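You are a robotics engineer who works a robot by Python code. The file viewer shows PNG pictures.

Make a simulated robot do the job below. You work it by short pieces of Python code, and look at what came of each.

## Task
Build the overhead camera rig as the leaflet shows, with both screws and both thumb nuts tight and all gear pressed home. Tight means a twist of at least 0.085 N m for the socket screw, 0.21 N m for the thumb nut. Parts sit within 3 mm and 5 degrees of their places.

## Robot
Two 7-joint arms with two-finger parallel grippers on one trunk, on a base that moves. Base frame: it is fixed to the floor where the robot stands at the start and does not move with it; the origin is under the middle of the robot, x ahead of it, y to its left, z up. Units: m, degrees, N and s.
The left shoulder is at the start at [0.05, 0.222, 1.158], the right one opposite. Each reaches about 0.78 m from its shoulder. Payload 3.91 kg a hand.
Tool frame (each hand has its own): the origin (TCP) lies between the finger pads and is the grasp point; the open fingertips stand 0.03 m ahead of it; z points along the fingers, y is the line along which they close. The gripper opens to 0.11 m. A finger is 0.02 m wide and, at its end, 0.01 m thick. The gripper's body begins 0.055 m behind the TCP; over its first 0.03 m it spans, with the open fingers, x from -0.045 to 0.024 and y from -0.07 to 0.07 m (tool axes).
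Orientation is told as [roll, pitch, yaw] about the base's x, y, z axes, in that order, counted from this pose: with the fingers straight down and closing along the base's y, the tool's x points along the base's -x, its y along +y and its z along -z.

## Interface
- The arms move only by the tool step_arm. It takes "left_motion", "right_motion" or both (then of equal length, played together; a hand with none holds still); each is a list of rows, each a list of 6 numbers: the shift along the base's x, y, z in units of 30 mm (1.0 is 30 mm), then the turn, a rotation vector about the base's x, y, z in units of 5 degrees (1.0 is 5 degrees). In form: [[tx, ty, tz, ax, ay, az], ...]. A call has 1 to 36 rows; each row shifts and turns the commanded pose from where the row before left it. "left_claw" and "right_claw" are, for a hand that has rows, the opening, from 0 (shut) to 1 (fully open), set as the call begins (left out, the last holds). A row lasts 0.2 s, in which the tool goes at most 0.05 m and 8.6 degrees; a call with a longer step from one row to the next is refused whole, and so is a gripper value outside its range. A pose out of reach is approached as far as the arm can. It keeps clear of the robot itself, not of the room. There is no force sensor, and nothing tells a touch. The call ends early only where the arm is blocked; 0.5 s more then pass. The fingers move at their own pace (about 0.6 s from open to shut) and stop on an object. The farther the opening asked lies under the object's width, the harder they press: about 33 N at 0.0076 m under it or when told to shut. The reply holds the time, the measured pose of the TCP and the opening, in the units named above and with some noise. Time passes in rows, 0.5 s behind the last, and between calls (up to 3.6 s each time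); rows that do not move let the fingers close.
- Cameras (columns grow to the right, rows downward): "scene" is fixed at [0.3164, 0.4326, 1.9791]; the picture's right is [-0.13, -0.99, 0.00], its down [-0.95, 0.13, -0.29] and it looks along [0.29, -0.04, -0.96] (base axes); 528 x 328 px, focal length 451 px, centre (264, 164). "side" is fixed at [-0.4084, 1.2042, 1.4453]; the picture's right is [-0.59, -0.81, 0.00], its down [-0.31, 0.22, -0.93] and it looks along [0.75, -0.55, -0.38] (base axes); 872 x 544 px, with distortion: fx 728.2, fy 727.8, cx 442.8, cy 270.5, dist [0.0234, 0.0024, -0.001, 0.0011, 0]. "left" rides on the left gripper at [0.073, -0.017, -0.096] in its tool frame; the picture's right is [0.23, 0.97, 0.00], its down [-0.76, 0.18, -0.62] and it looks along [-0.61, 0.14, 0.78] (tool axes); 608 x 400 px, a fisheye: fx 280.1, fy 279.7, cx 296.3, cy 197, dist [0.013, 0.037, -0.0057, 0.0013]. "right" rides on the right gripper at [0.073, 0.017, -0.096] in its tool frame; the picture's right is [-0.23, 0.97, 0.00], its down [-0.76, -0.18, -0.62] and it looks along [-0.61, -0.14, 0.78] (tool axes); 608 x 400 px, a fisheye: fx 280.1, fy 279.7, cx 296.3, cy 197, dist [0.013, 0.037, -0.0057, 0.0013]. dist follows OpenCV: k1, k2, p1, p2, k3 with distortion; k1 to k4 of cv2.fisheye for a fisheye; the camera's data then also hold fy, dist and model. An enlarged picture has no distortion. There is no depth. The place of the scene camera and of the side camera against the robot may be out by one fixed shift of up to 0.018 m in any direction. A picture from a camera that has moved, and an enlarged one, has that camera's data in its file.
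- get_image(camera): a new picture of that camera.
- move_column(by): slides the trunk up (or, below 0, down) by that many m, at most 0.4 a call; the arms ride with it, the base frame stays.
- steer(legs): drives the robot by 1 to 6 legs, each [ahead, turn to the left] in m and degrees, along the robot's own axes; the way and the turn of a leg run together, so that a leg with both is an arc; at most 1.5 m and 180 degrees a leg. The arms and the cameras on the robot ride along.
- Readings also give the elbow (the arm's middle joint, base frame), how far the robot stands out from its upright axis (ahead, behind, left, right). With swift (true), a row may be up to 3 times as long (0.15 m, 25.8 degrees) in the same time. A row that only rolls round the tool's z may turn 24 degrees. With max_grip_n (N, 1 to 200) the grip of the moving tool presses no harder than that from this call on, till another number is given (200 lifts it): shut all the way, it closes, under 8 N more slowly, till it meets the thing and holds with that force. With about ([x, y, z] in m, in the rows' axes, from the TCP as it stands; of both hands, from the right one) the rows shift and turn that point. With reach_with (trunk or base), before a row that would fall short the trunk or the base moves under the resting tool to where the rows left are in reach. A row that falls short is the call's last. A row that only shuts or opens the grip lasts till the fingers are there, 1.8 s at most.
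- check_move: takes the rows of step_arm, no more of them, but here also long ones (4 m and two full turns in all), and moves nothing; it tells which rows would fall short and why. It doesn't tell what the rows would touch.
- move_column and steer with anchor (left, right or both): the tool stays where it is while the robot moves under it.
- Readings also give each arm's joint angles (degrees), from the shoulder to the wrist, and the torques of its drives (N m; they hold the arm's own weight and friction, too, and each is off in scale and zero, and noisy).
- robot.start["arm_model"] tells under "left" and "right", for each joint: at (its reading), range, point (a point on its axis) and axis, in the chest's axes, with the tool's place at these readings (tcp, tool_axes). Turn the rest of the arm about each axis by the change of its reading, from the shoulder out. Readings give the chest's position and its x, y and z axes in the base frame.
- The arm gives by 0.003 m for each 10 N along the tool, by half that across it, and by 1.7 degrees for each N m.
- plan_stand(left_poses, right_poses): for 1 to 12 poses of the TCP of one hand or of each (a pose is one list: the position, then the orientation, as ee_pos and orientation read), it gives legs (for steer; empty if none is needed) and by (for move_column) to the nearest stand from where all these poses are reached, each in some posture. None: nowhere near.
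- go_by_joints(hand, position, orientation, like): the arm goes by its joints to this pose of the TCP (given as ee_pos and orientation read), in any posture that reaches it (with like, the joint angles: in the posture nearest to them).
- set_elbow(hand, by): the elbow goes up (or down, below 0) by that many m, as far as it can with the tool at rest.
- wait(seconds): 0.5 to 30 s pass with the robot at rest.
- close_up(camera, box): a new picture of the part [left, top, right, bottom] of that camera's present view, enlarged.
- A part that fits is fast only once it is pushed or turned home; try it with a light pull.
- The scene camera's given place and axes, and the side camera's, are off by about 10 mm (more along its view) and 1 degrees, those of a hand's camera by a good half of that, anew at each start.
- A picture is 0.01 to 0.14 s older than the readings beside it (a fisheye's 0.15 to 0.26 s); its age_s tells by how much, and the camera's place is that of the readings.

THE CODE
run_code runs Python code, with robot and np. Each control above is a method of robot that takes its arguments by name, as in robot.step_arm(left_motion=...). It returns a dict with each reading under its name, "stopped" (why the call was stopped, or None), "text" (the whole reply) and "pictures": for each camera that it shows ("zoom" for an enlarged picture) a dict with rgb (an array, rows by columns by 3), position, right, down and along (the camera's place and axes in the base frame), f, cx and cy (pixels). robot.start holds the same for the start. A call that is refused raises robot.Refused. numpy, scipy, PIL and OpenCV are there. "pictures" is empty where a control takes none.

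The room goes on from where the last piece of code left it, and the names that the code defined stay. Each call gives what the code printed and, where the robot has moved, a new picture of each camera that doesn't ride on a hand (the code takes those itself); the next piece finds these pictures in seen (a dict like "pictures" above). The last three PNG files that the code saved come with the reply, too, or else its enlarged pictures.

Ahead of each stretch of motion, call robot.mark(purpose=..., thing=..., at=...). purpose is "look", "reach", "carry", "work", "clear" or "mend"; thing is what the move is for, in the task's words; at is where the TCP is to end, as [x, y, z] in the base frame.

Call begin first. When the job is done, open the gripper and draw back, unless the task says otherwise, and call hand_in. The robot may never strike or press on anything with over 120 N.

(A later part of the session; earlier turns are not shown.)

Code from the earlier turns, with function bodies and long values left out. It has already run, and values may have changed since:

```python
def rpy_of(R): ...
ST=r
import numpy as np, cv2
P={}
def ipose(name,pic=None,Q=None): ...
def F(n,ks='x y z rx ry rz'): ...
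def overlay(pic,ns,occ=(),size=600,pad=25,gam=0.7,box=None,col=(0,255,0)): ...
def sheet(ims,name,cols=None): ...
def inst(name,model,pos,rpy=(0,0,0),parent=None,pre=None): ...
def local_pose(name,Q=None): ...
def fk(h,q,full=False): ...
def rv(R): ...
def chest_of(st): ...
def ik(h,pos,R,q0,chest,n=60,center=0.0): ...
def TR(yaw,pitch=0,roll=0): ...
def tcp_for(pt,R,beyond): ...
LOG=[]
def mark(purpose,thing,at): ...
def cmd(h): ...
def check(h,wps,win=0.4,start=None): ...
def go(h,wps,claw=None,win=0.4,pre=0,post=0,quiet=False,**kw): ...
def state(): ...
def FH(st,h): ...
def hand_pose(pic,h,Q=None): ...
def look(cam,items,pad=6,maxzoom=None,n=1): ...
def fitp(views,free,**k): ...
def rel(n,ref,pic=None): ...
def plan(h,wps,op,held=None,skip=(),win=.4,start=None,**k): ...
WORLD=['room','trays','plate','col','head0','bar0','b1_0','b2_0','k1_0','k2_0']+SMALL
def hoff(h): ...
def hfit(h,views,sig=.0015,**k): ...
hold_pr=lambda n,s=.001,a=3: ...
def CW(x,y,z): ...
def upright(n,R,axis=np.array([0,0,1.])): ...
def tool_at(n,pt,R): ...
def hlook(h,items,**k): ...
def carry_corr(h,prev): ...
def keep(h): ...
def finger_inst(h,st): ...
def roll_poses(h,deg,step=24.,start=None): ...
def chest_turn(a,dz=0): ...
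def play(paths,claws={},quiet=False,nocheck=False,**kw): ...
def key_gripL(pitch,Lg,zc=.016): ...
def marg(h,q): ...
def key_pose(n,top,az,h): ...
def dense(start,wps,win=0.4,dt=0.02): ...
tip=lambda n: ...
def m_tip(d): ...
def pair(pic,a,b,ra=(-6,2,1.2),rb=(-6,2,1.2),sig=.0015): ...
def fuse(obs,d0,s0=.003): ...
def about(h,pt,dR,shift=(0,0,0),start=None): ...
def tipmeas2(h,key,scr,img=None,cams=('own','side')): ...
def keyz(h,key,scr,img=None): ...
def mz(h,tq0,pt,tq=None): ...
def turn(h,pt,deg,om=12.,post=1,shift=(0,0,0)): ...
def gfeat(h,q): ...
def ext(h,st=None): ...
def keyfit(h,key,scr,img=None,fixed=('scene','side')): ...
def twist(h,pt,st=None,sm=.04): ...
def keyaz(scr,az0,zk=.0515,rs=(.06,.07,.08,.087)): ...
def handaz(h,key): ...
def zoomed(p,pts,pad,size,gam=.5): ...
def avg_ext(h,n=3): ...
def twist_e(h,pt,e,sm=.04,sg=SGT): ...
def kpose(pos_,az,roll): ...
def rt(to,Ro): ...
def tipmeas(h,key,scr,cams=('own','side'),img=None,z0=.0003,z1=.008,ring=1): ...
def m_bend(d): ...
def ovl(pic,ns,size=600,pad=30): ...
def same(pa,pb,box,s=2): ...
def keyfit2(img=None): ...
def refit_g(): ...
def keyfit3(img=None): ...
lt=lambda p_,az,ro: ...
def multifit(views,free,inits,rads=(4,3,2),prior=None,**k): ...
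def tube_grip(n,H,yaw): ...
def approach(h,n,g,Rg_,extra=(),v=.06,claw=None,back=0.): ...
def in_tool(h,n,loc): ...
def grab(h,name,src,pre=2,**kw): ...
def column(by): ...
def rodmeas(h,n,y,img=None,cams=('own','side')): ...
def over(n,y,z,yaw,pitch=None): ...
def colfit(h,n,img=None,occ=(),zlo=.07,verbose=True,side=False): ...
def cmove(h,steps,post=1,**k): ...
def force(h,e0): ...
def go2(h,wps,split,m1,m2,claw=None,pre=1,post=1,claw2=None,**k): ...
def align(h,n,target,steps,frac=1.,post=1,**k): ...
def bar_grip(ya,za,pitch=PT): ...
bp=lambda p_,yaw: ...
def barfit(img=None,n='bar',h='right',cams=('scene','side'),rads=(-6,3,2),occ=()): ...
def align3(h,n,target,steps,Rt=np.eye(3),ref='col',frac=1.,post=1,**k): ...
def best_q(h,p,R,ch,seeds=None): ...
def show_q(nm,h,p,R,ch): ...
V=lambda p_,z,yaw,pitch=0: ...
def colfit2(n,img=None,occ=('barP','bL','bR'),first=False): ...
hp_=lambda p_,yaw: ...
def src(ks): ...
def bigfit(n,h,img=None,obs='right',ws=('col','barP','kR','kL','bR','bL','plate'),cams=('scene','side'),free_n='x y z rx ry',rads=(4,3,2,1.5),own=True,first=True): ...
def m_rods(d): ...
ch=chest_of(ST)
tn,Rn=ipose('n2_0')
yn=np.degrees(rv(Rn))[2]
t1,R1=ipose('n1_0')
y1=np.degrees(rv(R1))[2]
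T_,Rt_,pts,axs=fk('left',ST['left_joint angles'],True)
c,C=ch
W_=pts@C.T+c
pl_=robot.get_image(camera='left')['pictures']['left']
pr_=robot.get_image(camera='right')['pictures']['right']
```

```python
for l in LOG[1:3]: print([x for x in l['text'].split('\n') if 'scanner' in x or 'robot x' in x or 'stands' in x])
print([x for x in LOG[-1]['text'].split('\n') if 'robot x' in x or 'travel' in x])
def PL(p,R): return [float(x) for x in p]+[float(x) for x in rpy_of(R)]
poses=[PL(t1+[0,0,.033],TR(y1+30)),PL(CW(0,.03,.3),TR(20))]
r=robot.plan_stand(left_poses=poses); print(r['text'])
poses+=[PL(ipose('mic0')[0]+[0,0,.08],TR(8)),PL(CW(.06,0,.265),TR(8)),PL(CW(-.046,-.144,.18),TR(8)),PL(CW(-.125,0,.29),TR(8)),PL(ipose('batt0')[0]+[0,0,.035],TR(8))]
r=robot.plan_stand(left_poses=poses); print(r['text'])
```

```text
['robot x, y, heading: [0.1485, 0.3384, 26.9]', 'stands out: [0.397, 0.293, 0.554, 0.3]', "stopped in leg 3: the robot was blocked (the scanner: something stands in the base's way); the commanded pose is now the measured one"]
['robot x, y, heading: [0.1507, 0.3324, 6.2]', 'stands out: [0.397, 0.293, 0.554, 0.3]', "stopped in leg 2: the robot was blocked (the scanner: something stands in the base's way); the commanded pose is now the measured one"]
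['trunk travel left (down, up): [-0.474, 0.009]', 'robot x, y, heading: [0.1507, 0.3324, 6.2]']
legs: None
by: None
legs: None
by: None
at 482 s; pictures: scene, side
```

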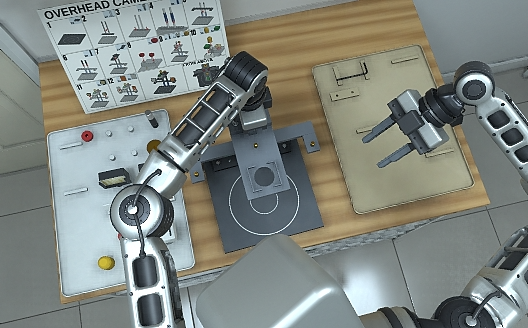

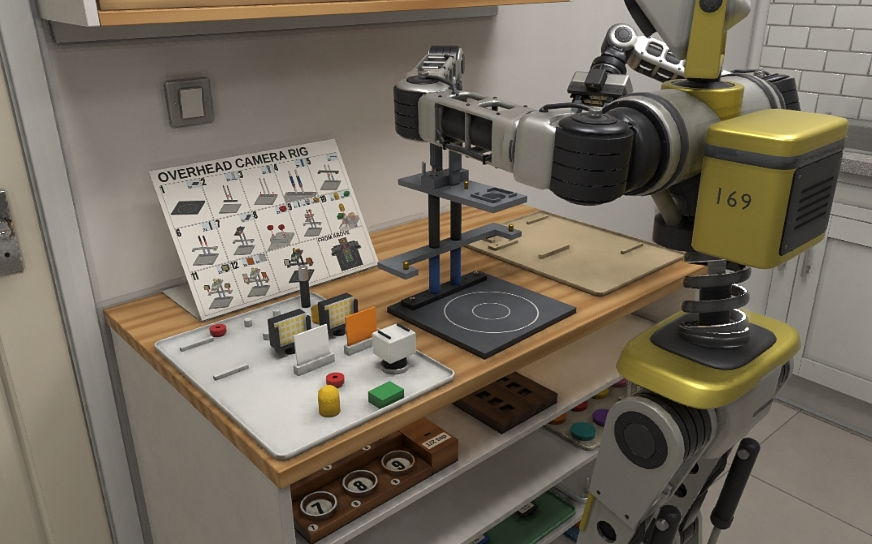

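```python
tc,Rc=cmd('left')
Rg=TR(yn+30); g=tn+[0,0,.033]
w=[(tc+[0,0,.05],Rc,.1,41),(tc+[-.03,.12,.055],TR(-50),.22,41),(np.array([.55,.70,1.03]),TR(5),.22,41),(g+[0,0,.075],Rg,.2,41),(g+[0,0,.045],Rg,.08,41)]
plan('left',w,.046)
check('left',w)
```

```text
20 rows; ik err 0.0000; q min [  71.    3.  -94.   55.   80. -101.  -36.] max [ 98.  70. -83. 102.  94. -70.  52.] end [ 71.  69. -94.  99.  80. -70.  52.] elbow [0.261 0.844 1.193]
   near: finger-headP 2.8@0, finger-col 19.1@0, finger-kR 22.4@0
20 rows; every row is in reach
    0 [ 94.   3. -86.  56.  91. -95. -35.] err 0.0000 elbow [0.469 0.593 1.254]
    4 [  98.   11.  -83.   63.   93. -100.  -24.] err 0.0000 elbow [0.46  0.633 1.276]
    8 [ 95.  34. -84.  84.  93. -99.   6.] err 0.0000 elbow [0.41  0.742 1.259]
    12 [ 88.  57. -86.  99.  89. -92.  31.] err 0.0000 elbow [0.324 0.819 1.23 ]
    16 [ 76.  70. -92. 102.  82. -76.  51.] err 0.0000 elbow [0.258 0.846 1.203]
    19 [ 71.  69. -94.  99.  80. -70.  52.] err 0.0000 elbow [0.261 0.844 1.193]
at 482 s; pictures: scene, side
```

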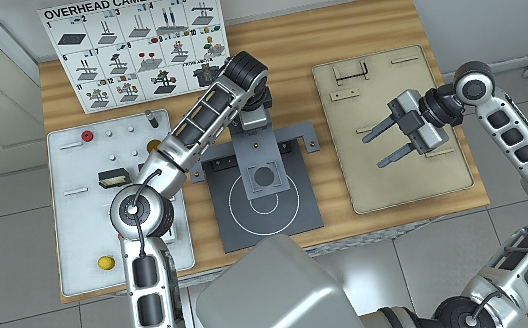

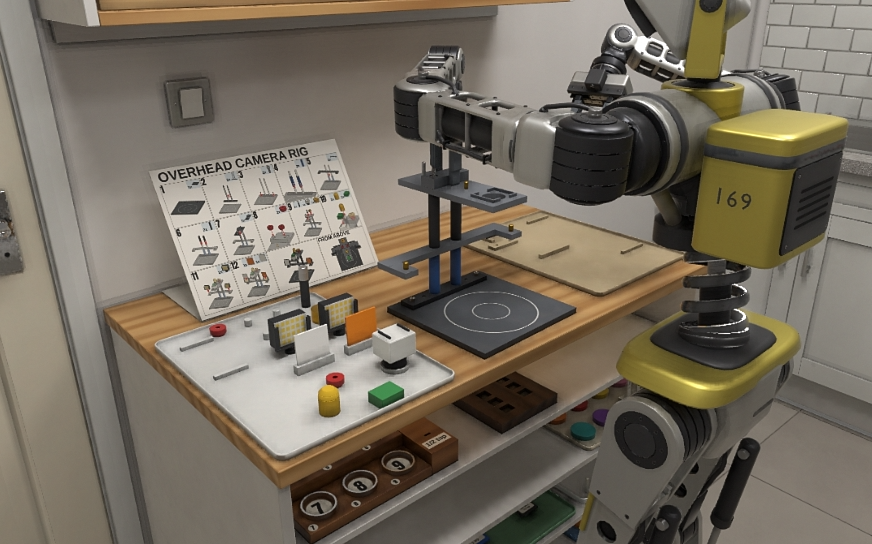

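```python
go2('left',w,5,('clear','head plate',w[0][0]),('reach','thumb nut',g),claw=.046,pre=2,post=2)
wp,im=approach('left','n2_0',g,Rg,extra=['white0','camera0','wind0'])
print(np.round(wp[0]-cmd('left')[0],4))
ps=look('side',['headP'],pad=8,n=2); pc=look('scene',['headP'],pad=8,n=2)
fitp([(ps,['headP']),(pc,['headP'])],F('headP'),rads=(4,2,1.5),prior=hold_pr('headP',.001,1),occ=('col',)); print(rel('headP','col'))
sheet([im,overlay(ps,['headP'],size=700),overlay(pc,['headP'],size=600)],'a.png')
```

```text
t=488.0 left [0.5113, 0.7454, 0.9019] [-0.4, -0.1, 26.7] op=0.0457 q=[73.4, 69.2, -96.1, 99.3, 80.3, -69.4, 52.4] tq=[8.74, 1.5, 5.17, 0.43, 0.04, 0.01, -0.07] chest=[0.1475, 0.3358, 1.2325]
   meas-cmd mm [-0.76  0.01  1.42] deg [-0.31 -0.27 -0.03]
hand-cmd [-0.56  0.66  1.97]
[ 0.0006 -0.0007 -0.047 ]
headP.x=-0.65(0.10) headP.y=0.18(0.11) headP.z=218.00(0.09) headP.rx=0.55(0.18) headP.ry=-0.58(0.05) headP.rz=0.03(0.06)
   side/headP n=32/318 mad=0.39 scene/headP n=309/345 mad=0.18
(array([ -0.6524,   0.1781, 217.9981]), array([ 0.5513, -0.5766,  0.0349]))
at 488 s; pictures: scene, side, a.png
```

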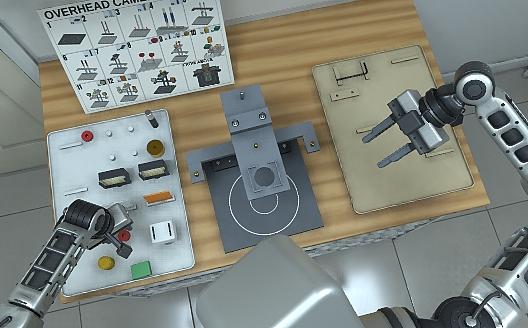

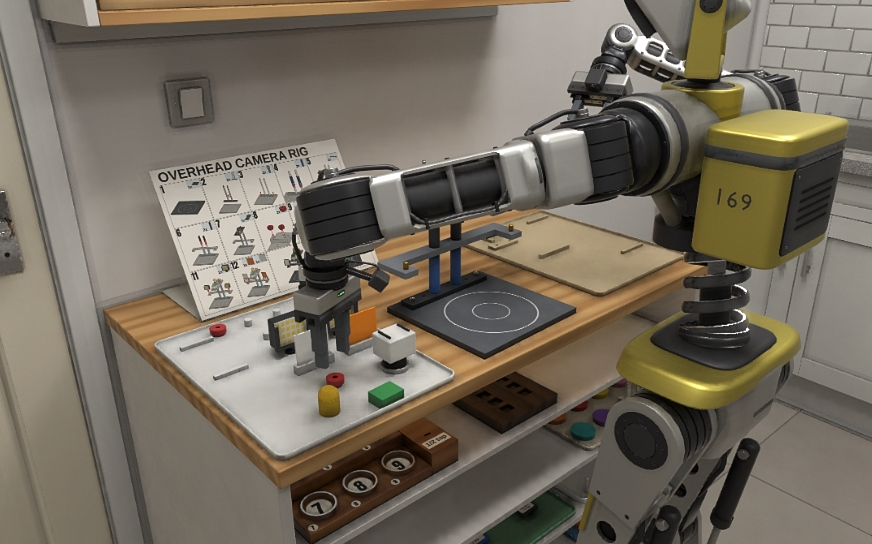

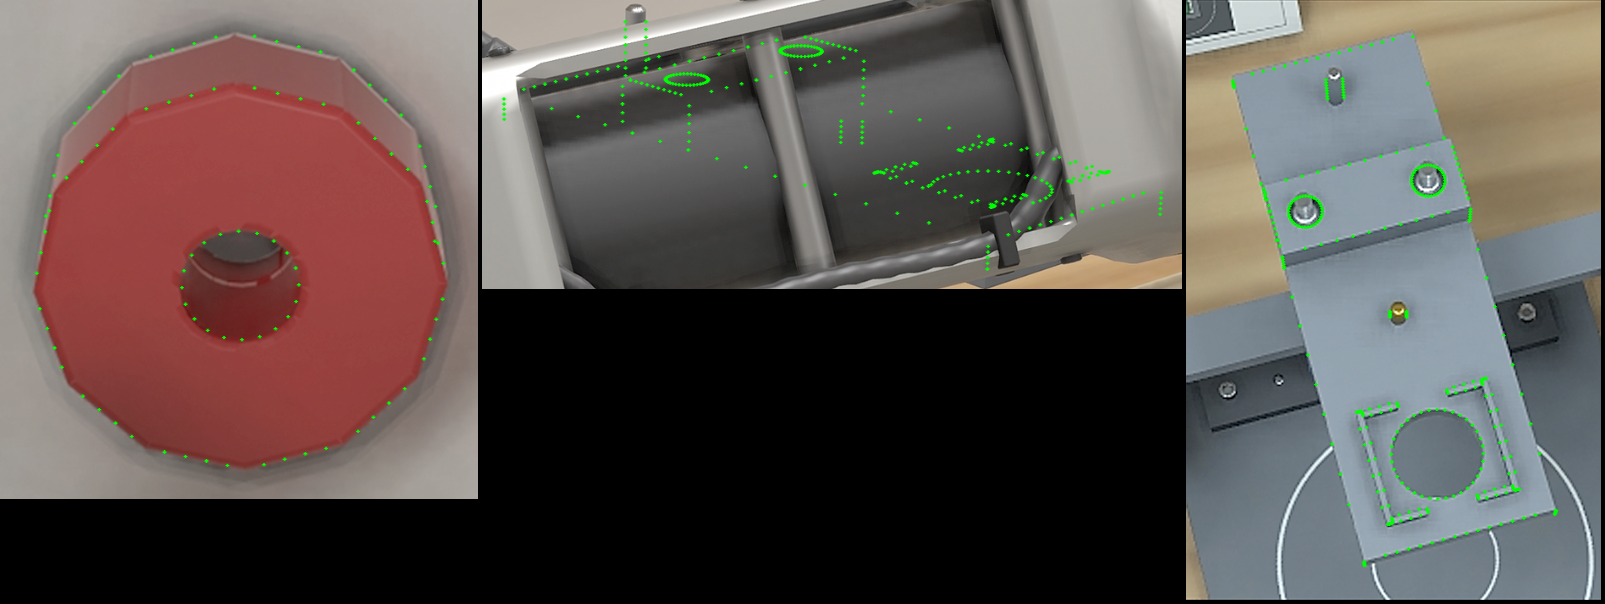

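```python
inst('headP','head',(0,0,.217),parent='col')
S=state(); pr_=look('right',['headP','barP'],pad=8,n=2)
ws=['col','barP','kR','kL','bR','bL','plate']; occ=[x for x in WORLD if x not in('room','trays')]
fitp([(pr_,ws)],FH(S,'right'),rads=(-6,3,2),occ=occ,verbose=False)
fitp([(pr_,ws+['headP']),(pc,['headP'])],F('headP')+FH(S,'right'),rads=(4,2,1.5),prior=hold_pr('headP',.001,1),occ=occ); print(rel('headP','col'))
prev=keep('left'); go('left',[wp],claw=.042,post=2); carry_corr('left',prev)
S=state(); p=hlook('left',['n2_0'],pad=30,n=2); hfit('left',[(p,['n2_0'])],rads=(-6,3,2),verbose=False)
print(in_tool('left','n2_0',(0,0,0)), np.degrees(rv(hand_pose(None,'left')[1].T@TR(yn+30))))
fs=finger_inst('left',S); ps=look('side',['n2_0'],pad=20,n=2)
sheet([overlay(p,['n2_0',fs],size=600,pad=60),overlay(ps,['n2_0',fs],size=600,pad=60)],'a.png')
```

```text
headP.x=0.55(0.07) headP.y=-0.07(0.09) headP.z=217.40(0.14) headP.rx=0.15(0.11) headP.ry=-2.22(0.06) headP.rz=0.08(0.05) h279right.x=1.52(0.16) h279right.y=-1.63(0.14) h279right.z=-0.72(0.21) h279right.rx=-0.03(0.03) h279right.ry=0.03(0.02) h279right.rz=0.00(0.03)
   right/col n=75/105 mad=0.28 right/barP n=158/166 mad=0.20 right/kR n=42/44 mad=0.57 right/kL n=38/38 mad=0.18 right/bR n=22/25 mad=0.58 right/bL n=34/35 mad=0.25 right/plate n=164/165 mad=0.07 right/headP n=223/293 mad=0.22 scene/headP n=319/345 mad=0.20
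(array([  0.553 ,  -0.0696, 217.3956]), array([ 0.1523, -2.2193,  0.082 ]))
t=489.7 left [0.5121, 0.7464, 0.8556] [0.5, 0.1, 26.7] op=0.0416 q=[68.1, 65.4, -97.4, 94.2, 77.7, -64.0, 52.4] tq=[9.92, 2.98, 4.92, 1.0, 0.1, -0.02, -0.02] chest=[0.1474, 0.3358, 1.2325]
   meas-cmd mm [-0.52  1.67  2.09] deg [ 0.1   0.04 -0.08]
hand-cmd [-1.17  1.58  2.37]
[-0.2    -1.3591 33.3876] [ 0.4499 -0.1068 -0.0537]
at 490 s; pictures: scene, side, a.png
```

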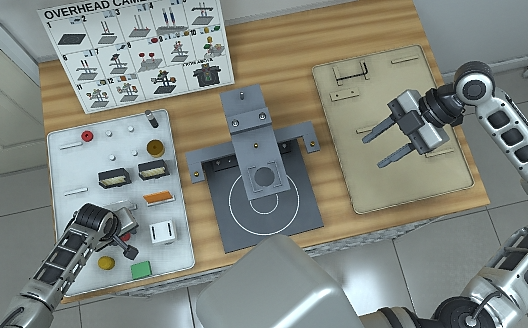

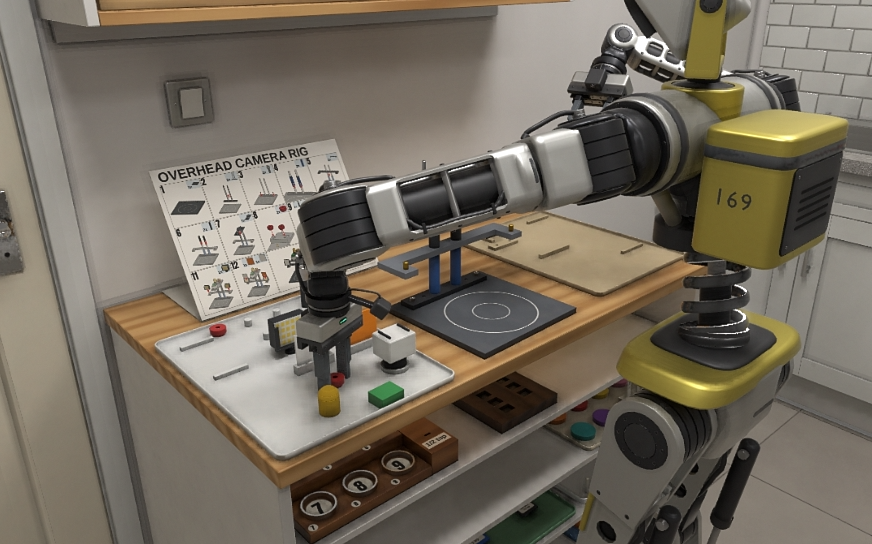

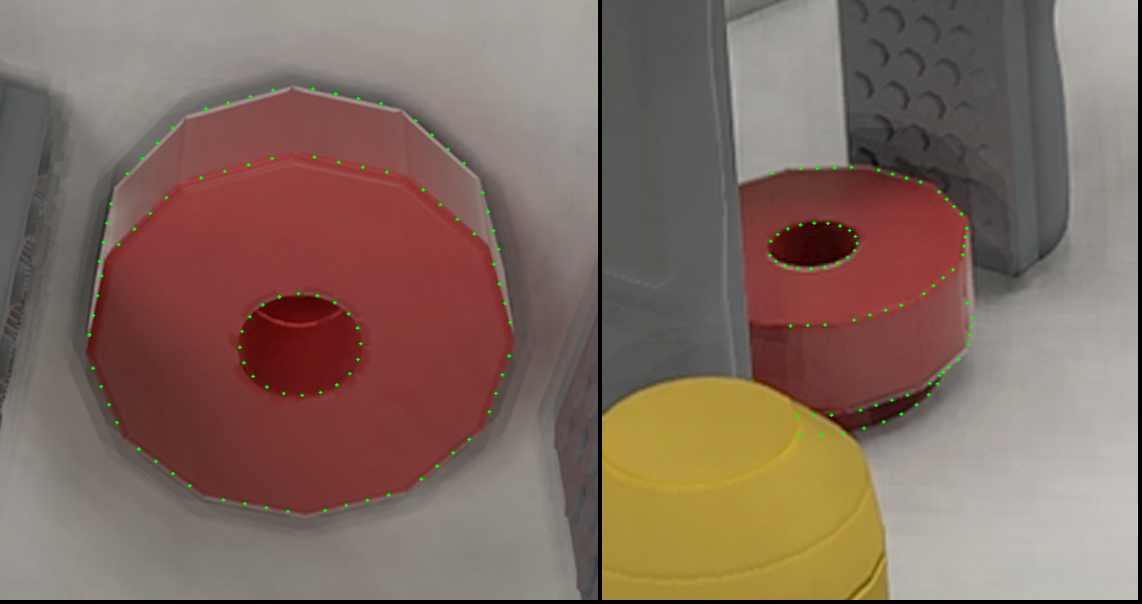

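```python
grab('left','n2','n2_0',pre=3)
S=state(); p=hlook('left',['n2'],pad=30,n=2)
P['n2.y']=0.
fitp([(p,['n2'])],F('n2'),rads=(-6,3,2),prior=hold_pr('n2',.001,2)); print(local_pose('n2')[0]*1000, np.degrees(local_pose('n2')[1][:2,2]))
tc,Rc=cmd('left')
Rt=upright('n2',TR(121),ipose('col')[1][:,2]); top=tool_at('n2',CW(0,-.03,.270),Rt)
w=[(tc+[0,0,.06],Rc,.15,41),(np.array([.56,.68,1.09]),TR(55),.22,41),(np.array([.64,.52,1.17]),TR(90),.22,41),(top+[0,0,.025],Rt,.2,41),(top,Rt,.05,41)]
plan('left',w,.029,held='n2'); check('left',w)
sheet([overlay(p,['n2'],size=500,pad=60)],'a.png')
```

```text
opening 0.028
n2.x=-0.68(0.22) n2.y=0.27(0.13) n2.z=33.90(0.31) n2.rx=-0.58(0.49) n2.ry=-0.54(0.37) n2.rz=0.68(0.93)
   left/n2 n=72/72 mad=0.34
[-0.6809  0.2743 33.8966] [ 0.652  -0.1244]
20 rows; ik err 0.0000; q min [  69.   -4.  -97.   44.   78. -103.   53.] max [101.  68. -83. 103.  97. -65. 165.] end [ 99.  -4. -86.  45.  95. -98. 165.] elbow [0.466 0.555 1.281]
   near: held-trays 4.6@0, finger-trays 8.4@0, held-room 10.4@0, held-col 11.3@19, finger-room 14.3@0, finger-col 15.8@19, held-headP 20.2@19, finger-headP 23.8@19
20 rows; every row is in reach
    0 [ 69.  65. -97.  94.  78. -65.  53.] err 0.0000 elbow [0.272 0.838 1.179]
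    4 [ 82.  67. -90. 103.  85. -83.  68.] err 0.0000 elbow [0.274 0.842 1.213]
    8 [  95.   50.  -84.   96.   94. -100.  104.] err 0.0000 elbow [0.35  0.801 1.252]
    12 [ 101.   22.  -83.   73.   97. -103.  141.] err 0.0000 elbow [0.438 0.684 1.289]
    16 [ 101.   -4.  -86.   44.   95. -100.  163.] err 0.0000 elbow [0.464 0.553 1.291]
    19 [ 99.  -4. -86.  45.  95. -98. 165.] err 0.0000 elbow [0.466 0.555 1.281]
at 491 s; pictures: scene, side, a.png
```

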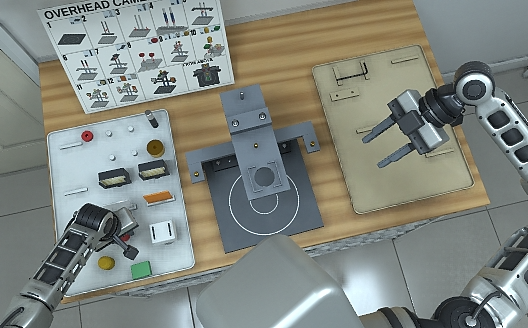

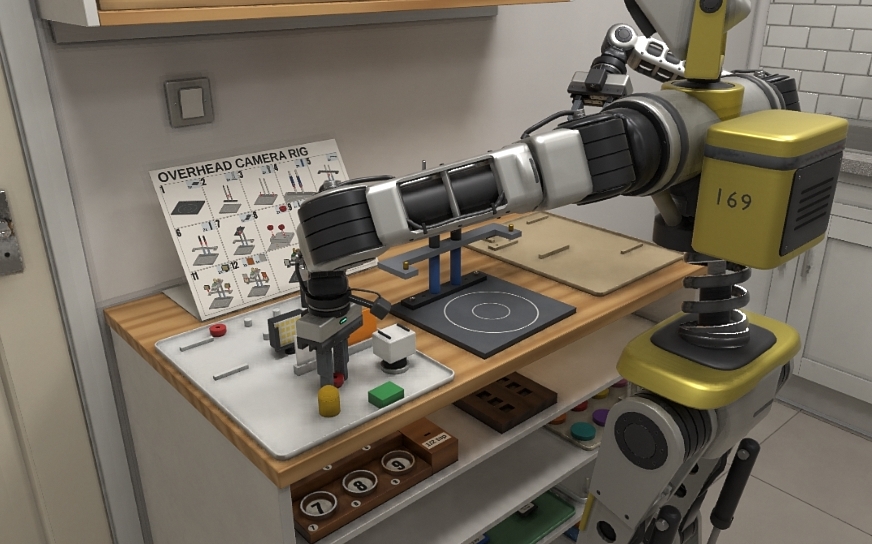

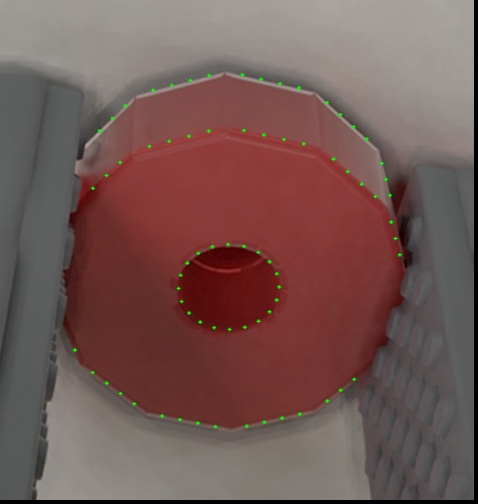

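```python
Rt=TR(121); top=tool_at('n2',CW(0,-.03,.269),Rt)-[.001,.002,.002]
w=[(tc+[0,0,.06],Rc,.15,41),(np.array([.56,.68,1.09]),TR(55),.22,41),(np.array([.64,.52,1.17]),TR(90),.22,41),(top+[0,0,.025],Rt,.2,41),(top,Rt,.05,41)]
mark('carry','thumb nut',top-[0,0,.007])
go('left',w,post=2)
def nutfit(n,y,img=None,h='left',own=True,cams=('side',),obs='right',freen=True):
    S=state(); occ=[x for x in WORLD if x not in('room','trays')]+[n]; ws=['col','barP','kR','kL','bR','bL','plate']
    if obs:
        p=look(obs,['headP','barP'],pad=8,n=2); fitp([(p,ws+['headP'])],FH(S,obs),rads=(-6,3,2),occ=occ,verbose=False)
    pts=[n]+[CW(x,y+dy,z) for x in(-.02,.02) for dy in(-.02,.02) for z in(.24,.27)]
    views=[(look(c,pts,pad=6,n=2),[n,'col','headP']) for c in tuple(cams)+((obs,) if obs else ())]
    if own: views.append((look(h,pts,pad=10,n=2),[n,'col','headP']))
    pr={k:(P[k],.002) for k in FH(S,h)[:3]}
    fitp(views,FH(S,h)[:3],rads=(-7,4),occ=occ,prior=pr,verbose=False)
    pr.update(hold_pr(n,.0005,1.5))
    fitp(views,FH(S,h)+(F(n) if freen else []),rads=(3,2,1.5),occ=occ,prior=pr,verbose=False)
    r,a=rel(n,'col'); tilt=np.degrees((ipose('col')[1].T@ipose(n)[1][:,2])[:2])
    print('nut rel stud',np.round(r-[0,y*1000,0],2),'tilt',np.round(tilt,2),'hand-cmd',np.round(hoff(h)*1000,2),'in tool',np.round(local_pose(n)[0]*1000,2))
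    if img is not None: img+=[overlay(p,ns,size=620,occ=occ,box=(0,0,p['rgb'].shape[1],p['rgb'].shape[0])) for p,ns in views]
    return r
ims=[]; nutfit('n2',-.03,ims); sheet(ims,'a.png')
```

```text
t=495.2 left [0.6875, 0.3698, 1.1316] [0.0, 0.0, 121.1] op=0.0280 q=[98.4, -4.5, -85.9, 45.3, 93.5, -98.4, 164.9] tq=[16.21, 0.68, 3.83, -0.41, 0.09, -0.03, -0.07] chest=[0.148, 0.336, 1.2343]
   meas-cmd mm [0.43 0.42 0.13] deg [0.  0.  0.1]
nut rel stud [  0.51  -1.61 268.34] tilt [-0.03 -0.14] hand-cmd [1.74 0.49 1.17] in tool [-0.63  0.29 33.72]
at 495 s; pictures: scene, side, a.png
```

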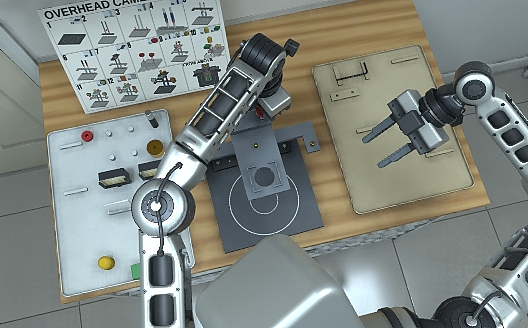

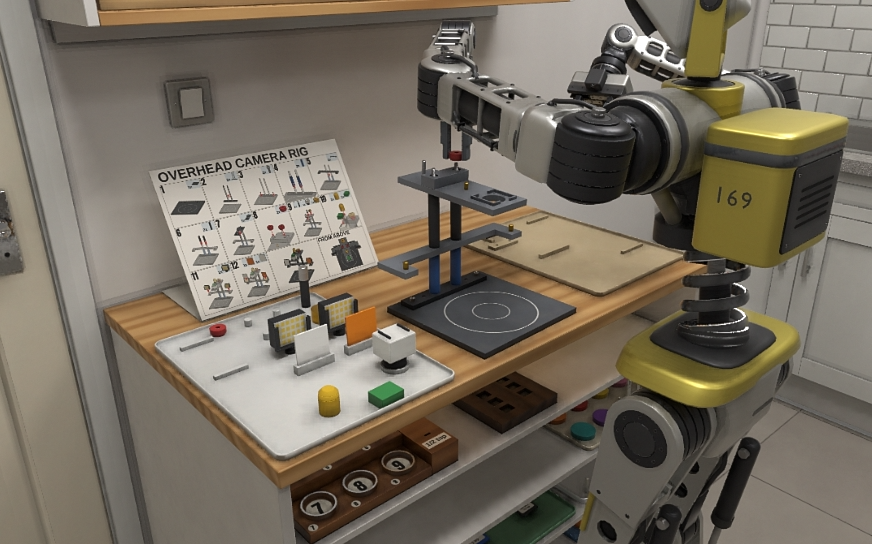

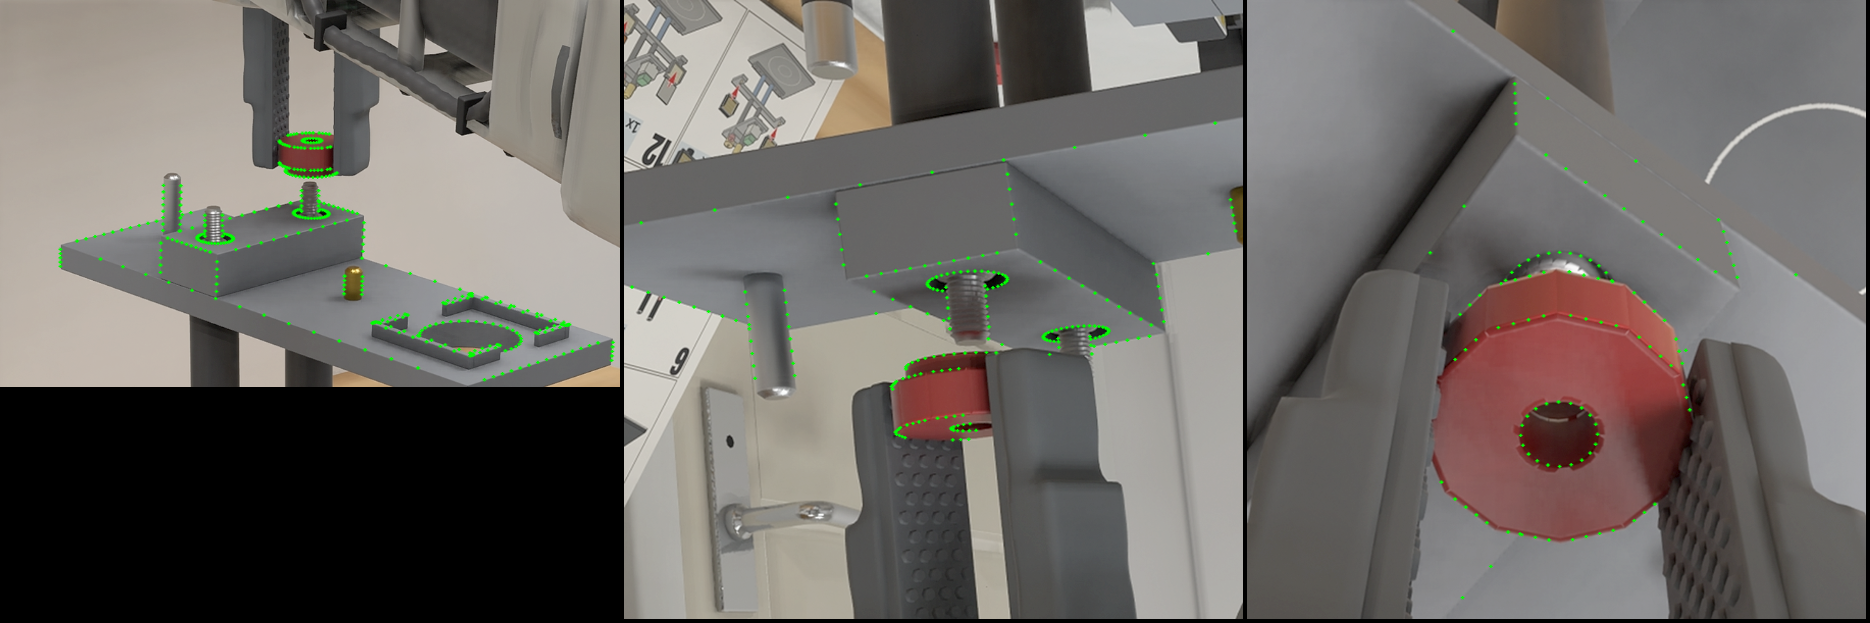

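```python
e_free=ext('left')
cmove('left',[((-.5,1.6,-2.3),.01),((-.5,1.6,-7.3),.01)],post=2)
print(force('left',e_free))
ims=[]; nutfit('n2',-.03,ims); sheet(ims,'a.png')
```

```text
t=496.9 left [0.6849, 0.3719, 1.1265] [0.0, 0.0, 121.1] op=0.0280 q=[97.7, -3.5, -85.9, 46.9, 93.2, -97.8, 165.5] tq=[14.77, 0.75, 3.56, -0.49, 0.02, -0.08, -0.05] chest=[0.1479, 0.3359, 1.2344]
   meas-cmd mm [-1.45  1.01  2.33] deg [0.  0.  0.1]
[ 0.1  0.4 -2.4]
nut rel stud [  0.03   1.03 262.7 ] tilt [-0.07 -0.1 ] hand-cmd [1.57 1.53 2.78] in tool [-0.56  0.27 33.68]
at 497 s; pictures: scene, side, a.png
```

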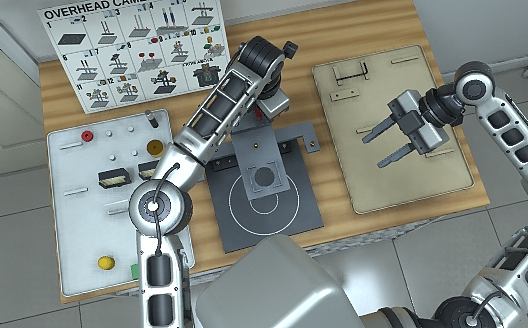

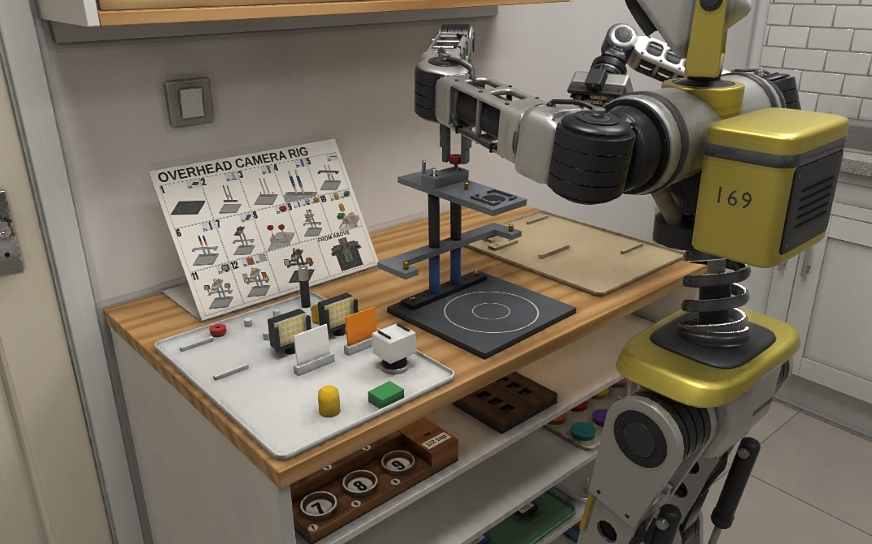

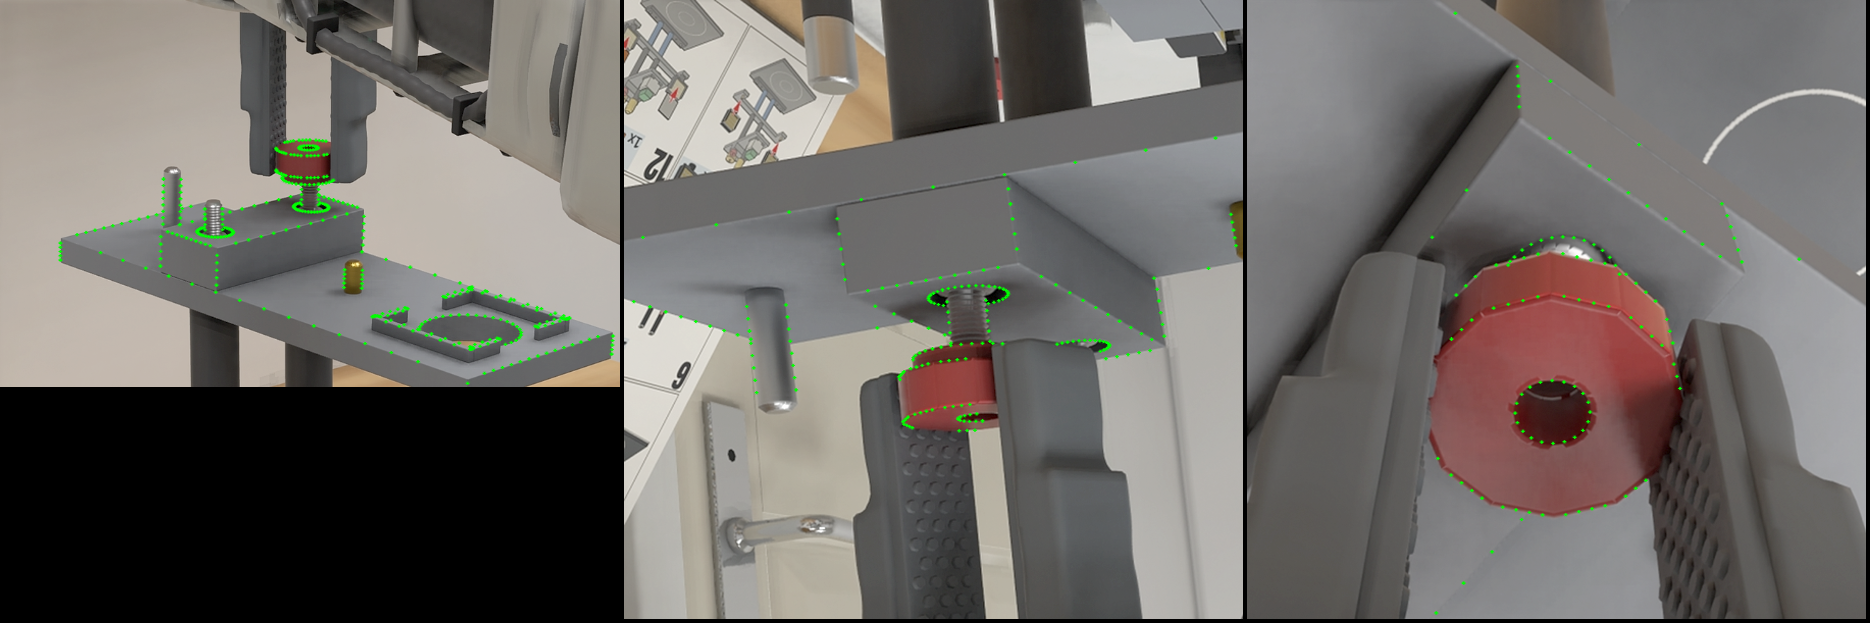

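```python
cmove('left',[((0,-1.0,-1.5),.006)],post=2)
print(force('left',e_free))
ims=[]; nutfit('n2',-.03,ims); sheet(ims,'a.png')
```

```text
t=498.2 left [0.6858, 0.3727, 1.1241] [0.0, -0.1, 121.1] op=0.0280 q=[97.5, -3.7, -86.0, 46.6, 93.0, -97.8, 165.4] tq=[16.07, 0.59, 3.81, -0.18, 0.07, 0.03, -0.04] chest=[0.1479, 0.336, 1.2343]
   meas-cmd mm [-0.69  2.8   1.43] deg [0.09 0.05 0.1 ]
[ 0.2 -0.2 -0.5]
nut rel stud [  0.6    0.36 260.95] tilt [-0.08 -0.23] hand-cmd [2.06 1.97 2.39] in tool [-0.5   0.29 33.54]
at 498 s; pictures: scene, side, a.png
```

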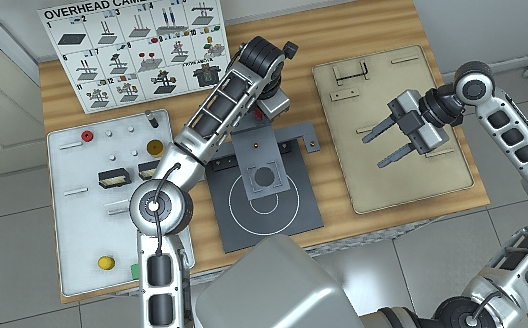

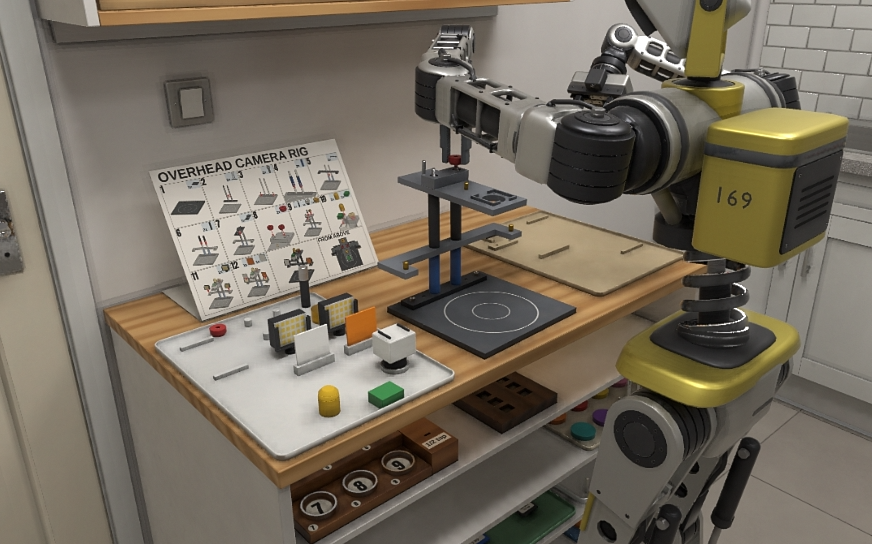

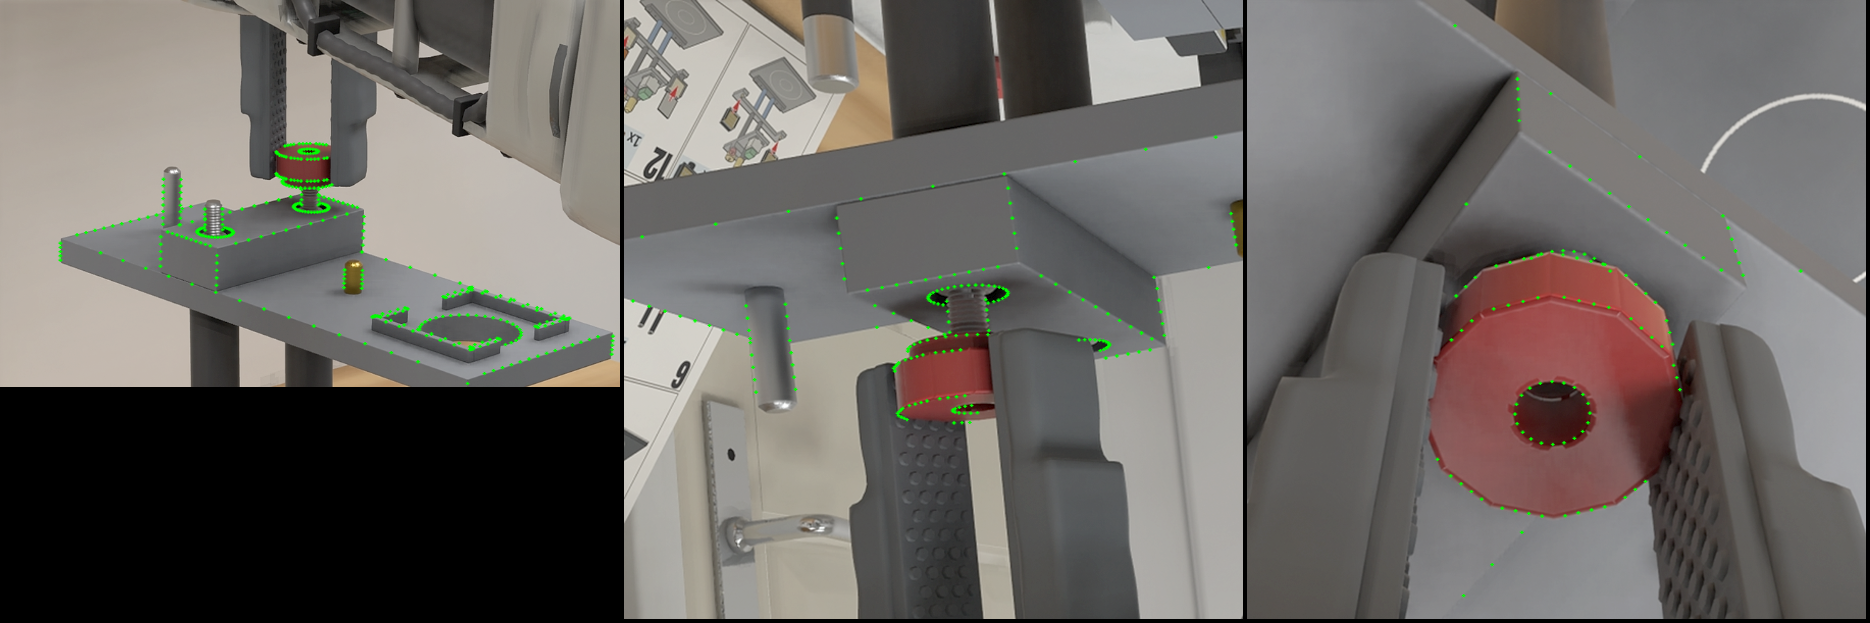

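```python
cmove('left',[((-.4,-.2,-2.5),.006)],post=2)
print(force('left',e_free))
ims=[]; nutfit('n2',-.03,ims); sheet(ims,'a.png')
```

```text
t=499.7 left [0.6858, 0.37, 1.1235] [0.0, 0.0, 121.1] op=0.0280 q=[97.4, -3.9, -86.0, 46.6, 92.9, -97.6, 165.5] tq=[15.74, 0.02, 3.84, -0.48, 0.08, 0.01, -0.06] chest=[0.1479, 0.336, 1.2343]
   meas-cmd mm [-0.32  0.36  3.33] deg [0.  0.  0.1]
[ 0.2 -0.2 -0.8]
nut rel stud [  0.16  -0.44 259.61] tilt [-0.09 -0.16] hand-cmd [2.07 1.39 3.59] in tool [-0.49  0.26 33.58]
at 500 s; pictures: scene, side, a.png
```

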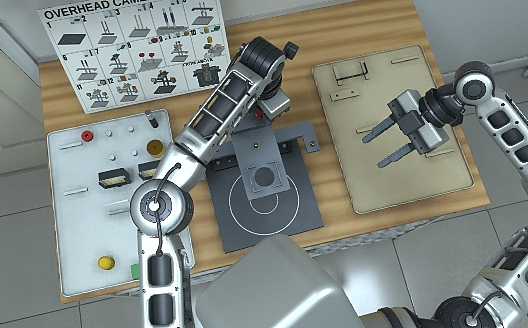

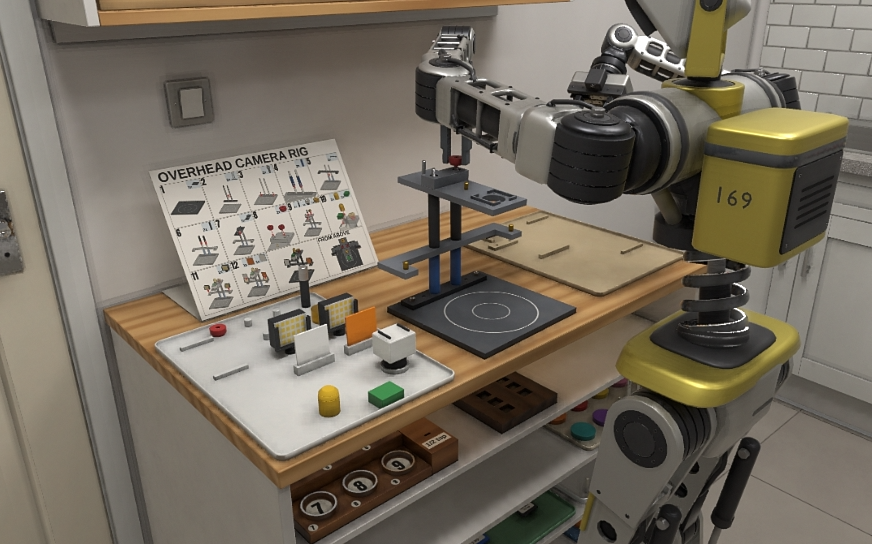

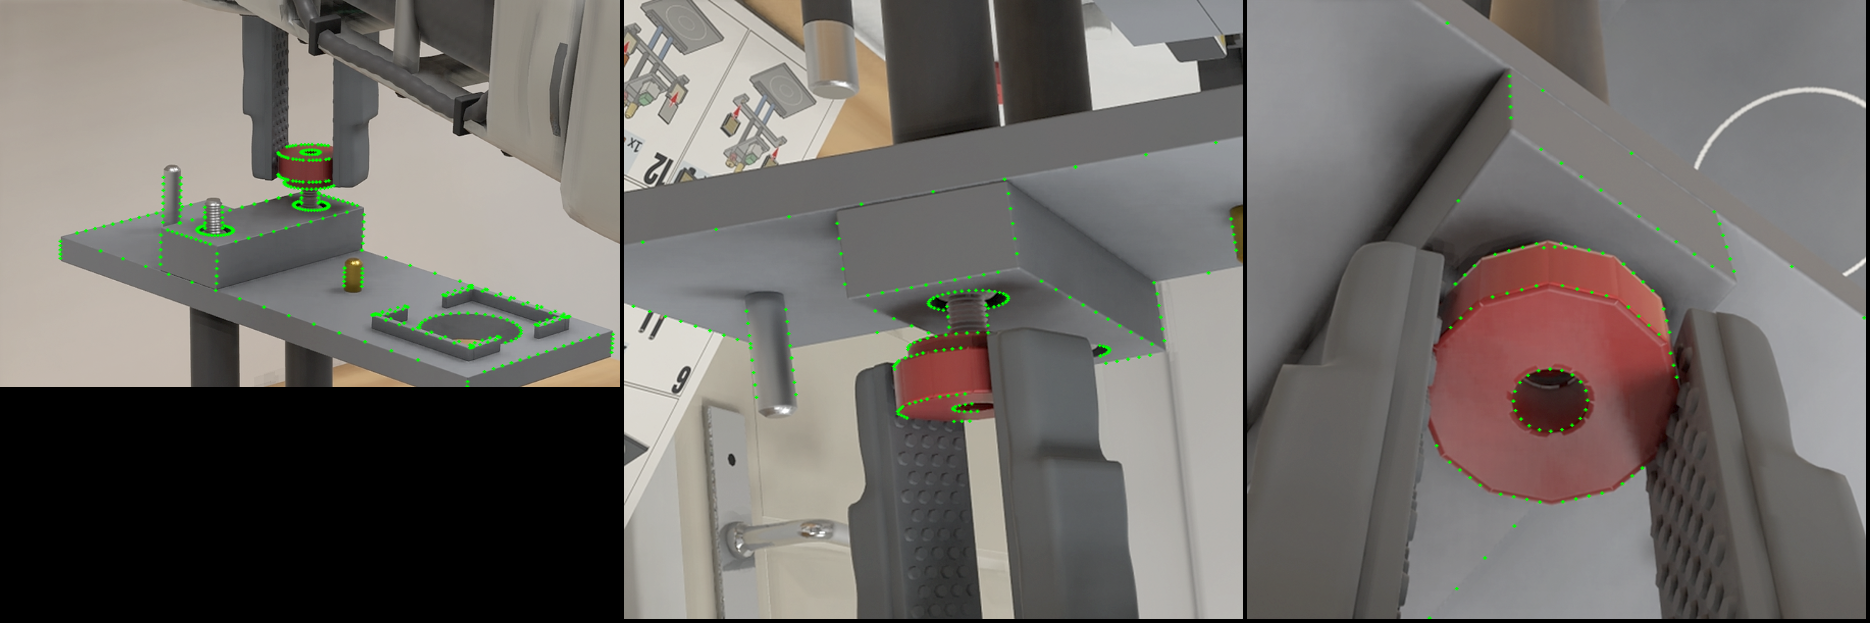

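```python
def roll_dz(h,deg,dz,step=24.,start=None,dxy=(0,0)):
    ps=roll_poses(h,deg,step,start); n=len(ps)
    return [(t+np.array([dxy[0],dxy[1],dz])*1e-3*(i+1)/n,R) for i,(t,R) in enumerate(ps)]
mark('work','thumb nut',cmd('left')[0]-[0,0,.01])
prev=keep('left'); ps=roll_dz('left',330,-2.2,22.); play({'left':ps+ps[-1:]*2}); carry_corr('left',prev)
print(force('left',e_free), np.round(ext('left')-e_free,2))
ims=[]; nutfit('n2',-.03,ims); sheet(ims,'a.png')
```

```text
t=503.3 left [0.6859, 0.3722, 1.1235] [0.1, 0.1, 151.1] op=0.0280 q=[97.8, -3.7, -85.6, 46.7, 93.0, -98.0, -164.6] tq=[15.25, 0.56, 3.95, -0.08, -0.01, 0.09, -0.01] chest=[0.1484, 0.3366, 1.2277]
   meas-cmd mm [-0.22  2.56  5.53] deg [-0.14 -0.04  0.1 ]
[-0.3 -0.6 -1.3] [-1.19 -0.02  0.1   0.24  0.12  0.04  0.06]
nut rel stud [  0.93  -0.33 257.93] tilt [ 0.04 -0.11] hand-cmd [2.76 1.99 3.86] in tool [-0.42  0.18 33.33]
at 503 s; pictures: scene, side, a.png
```

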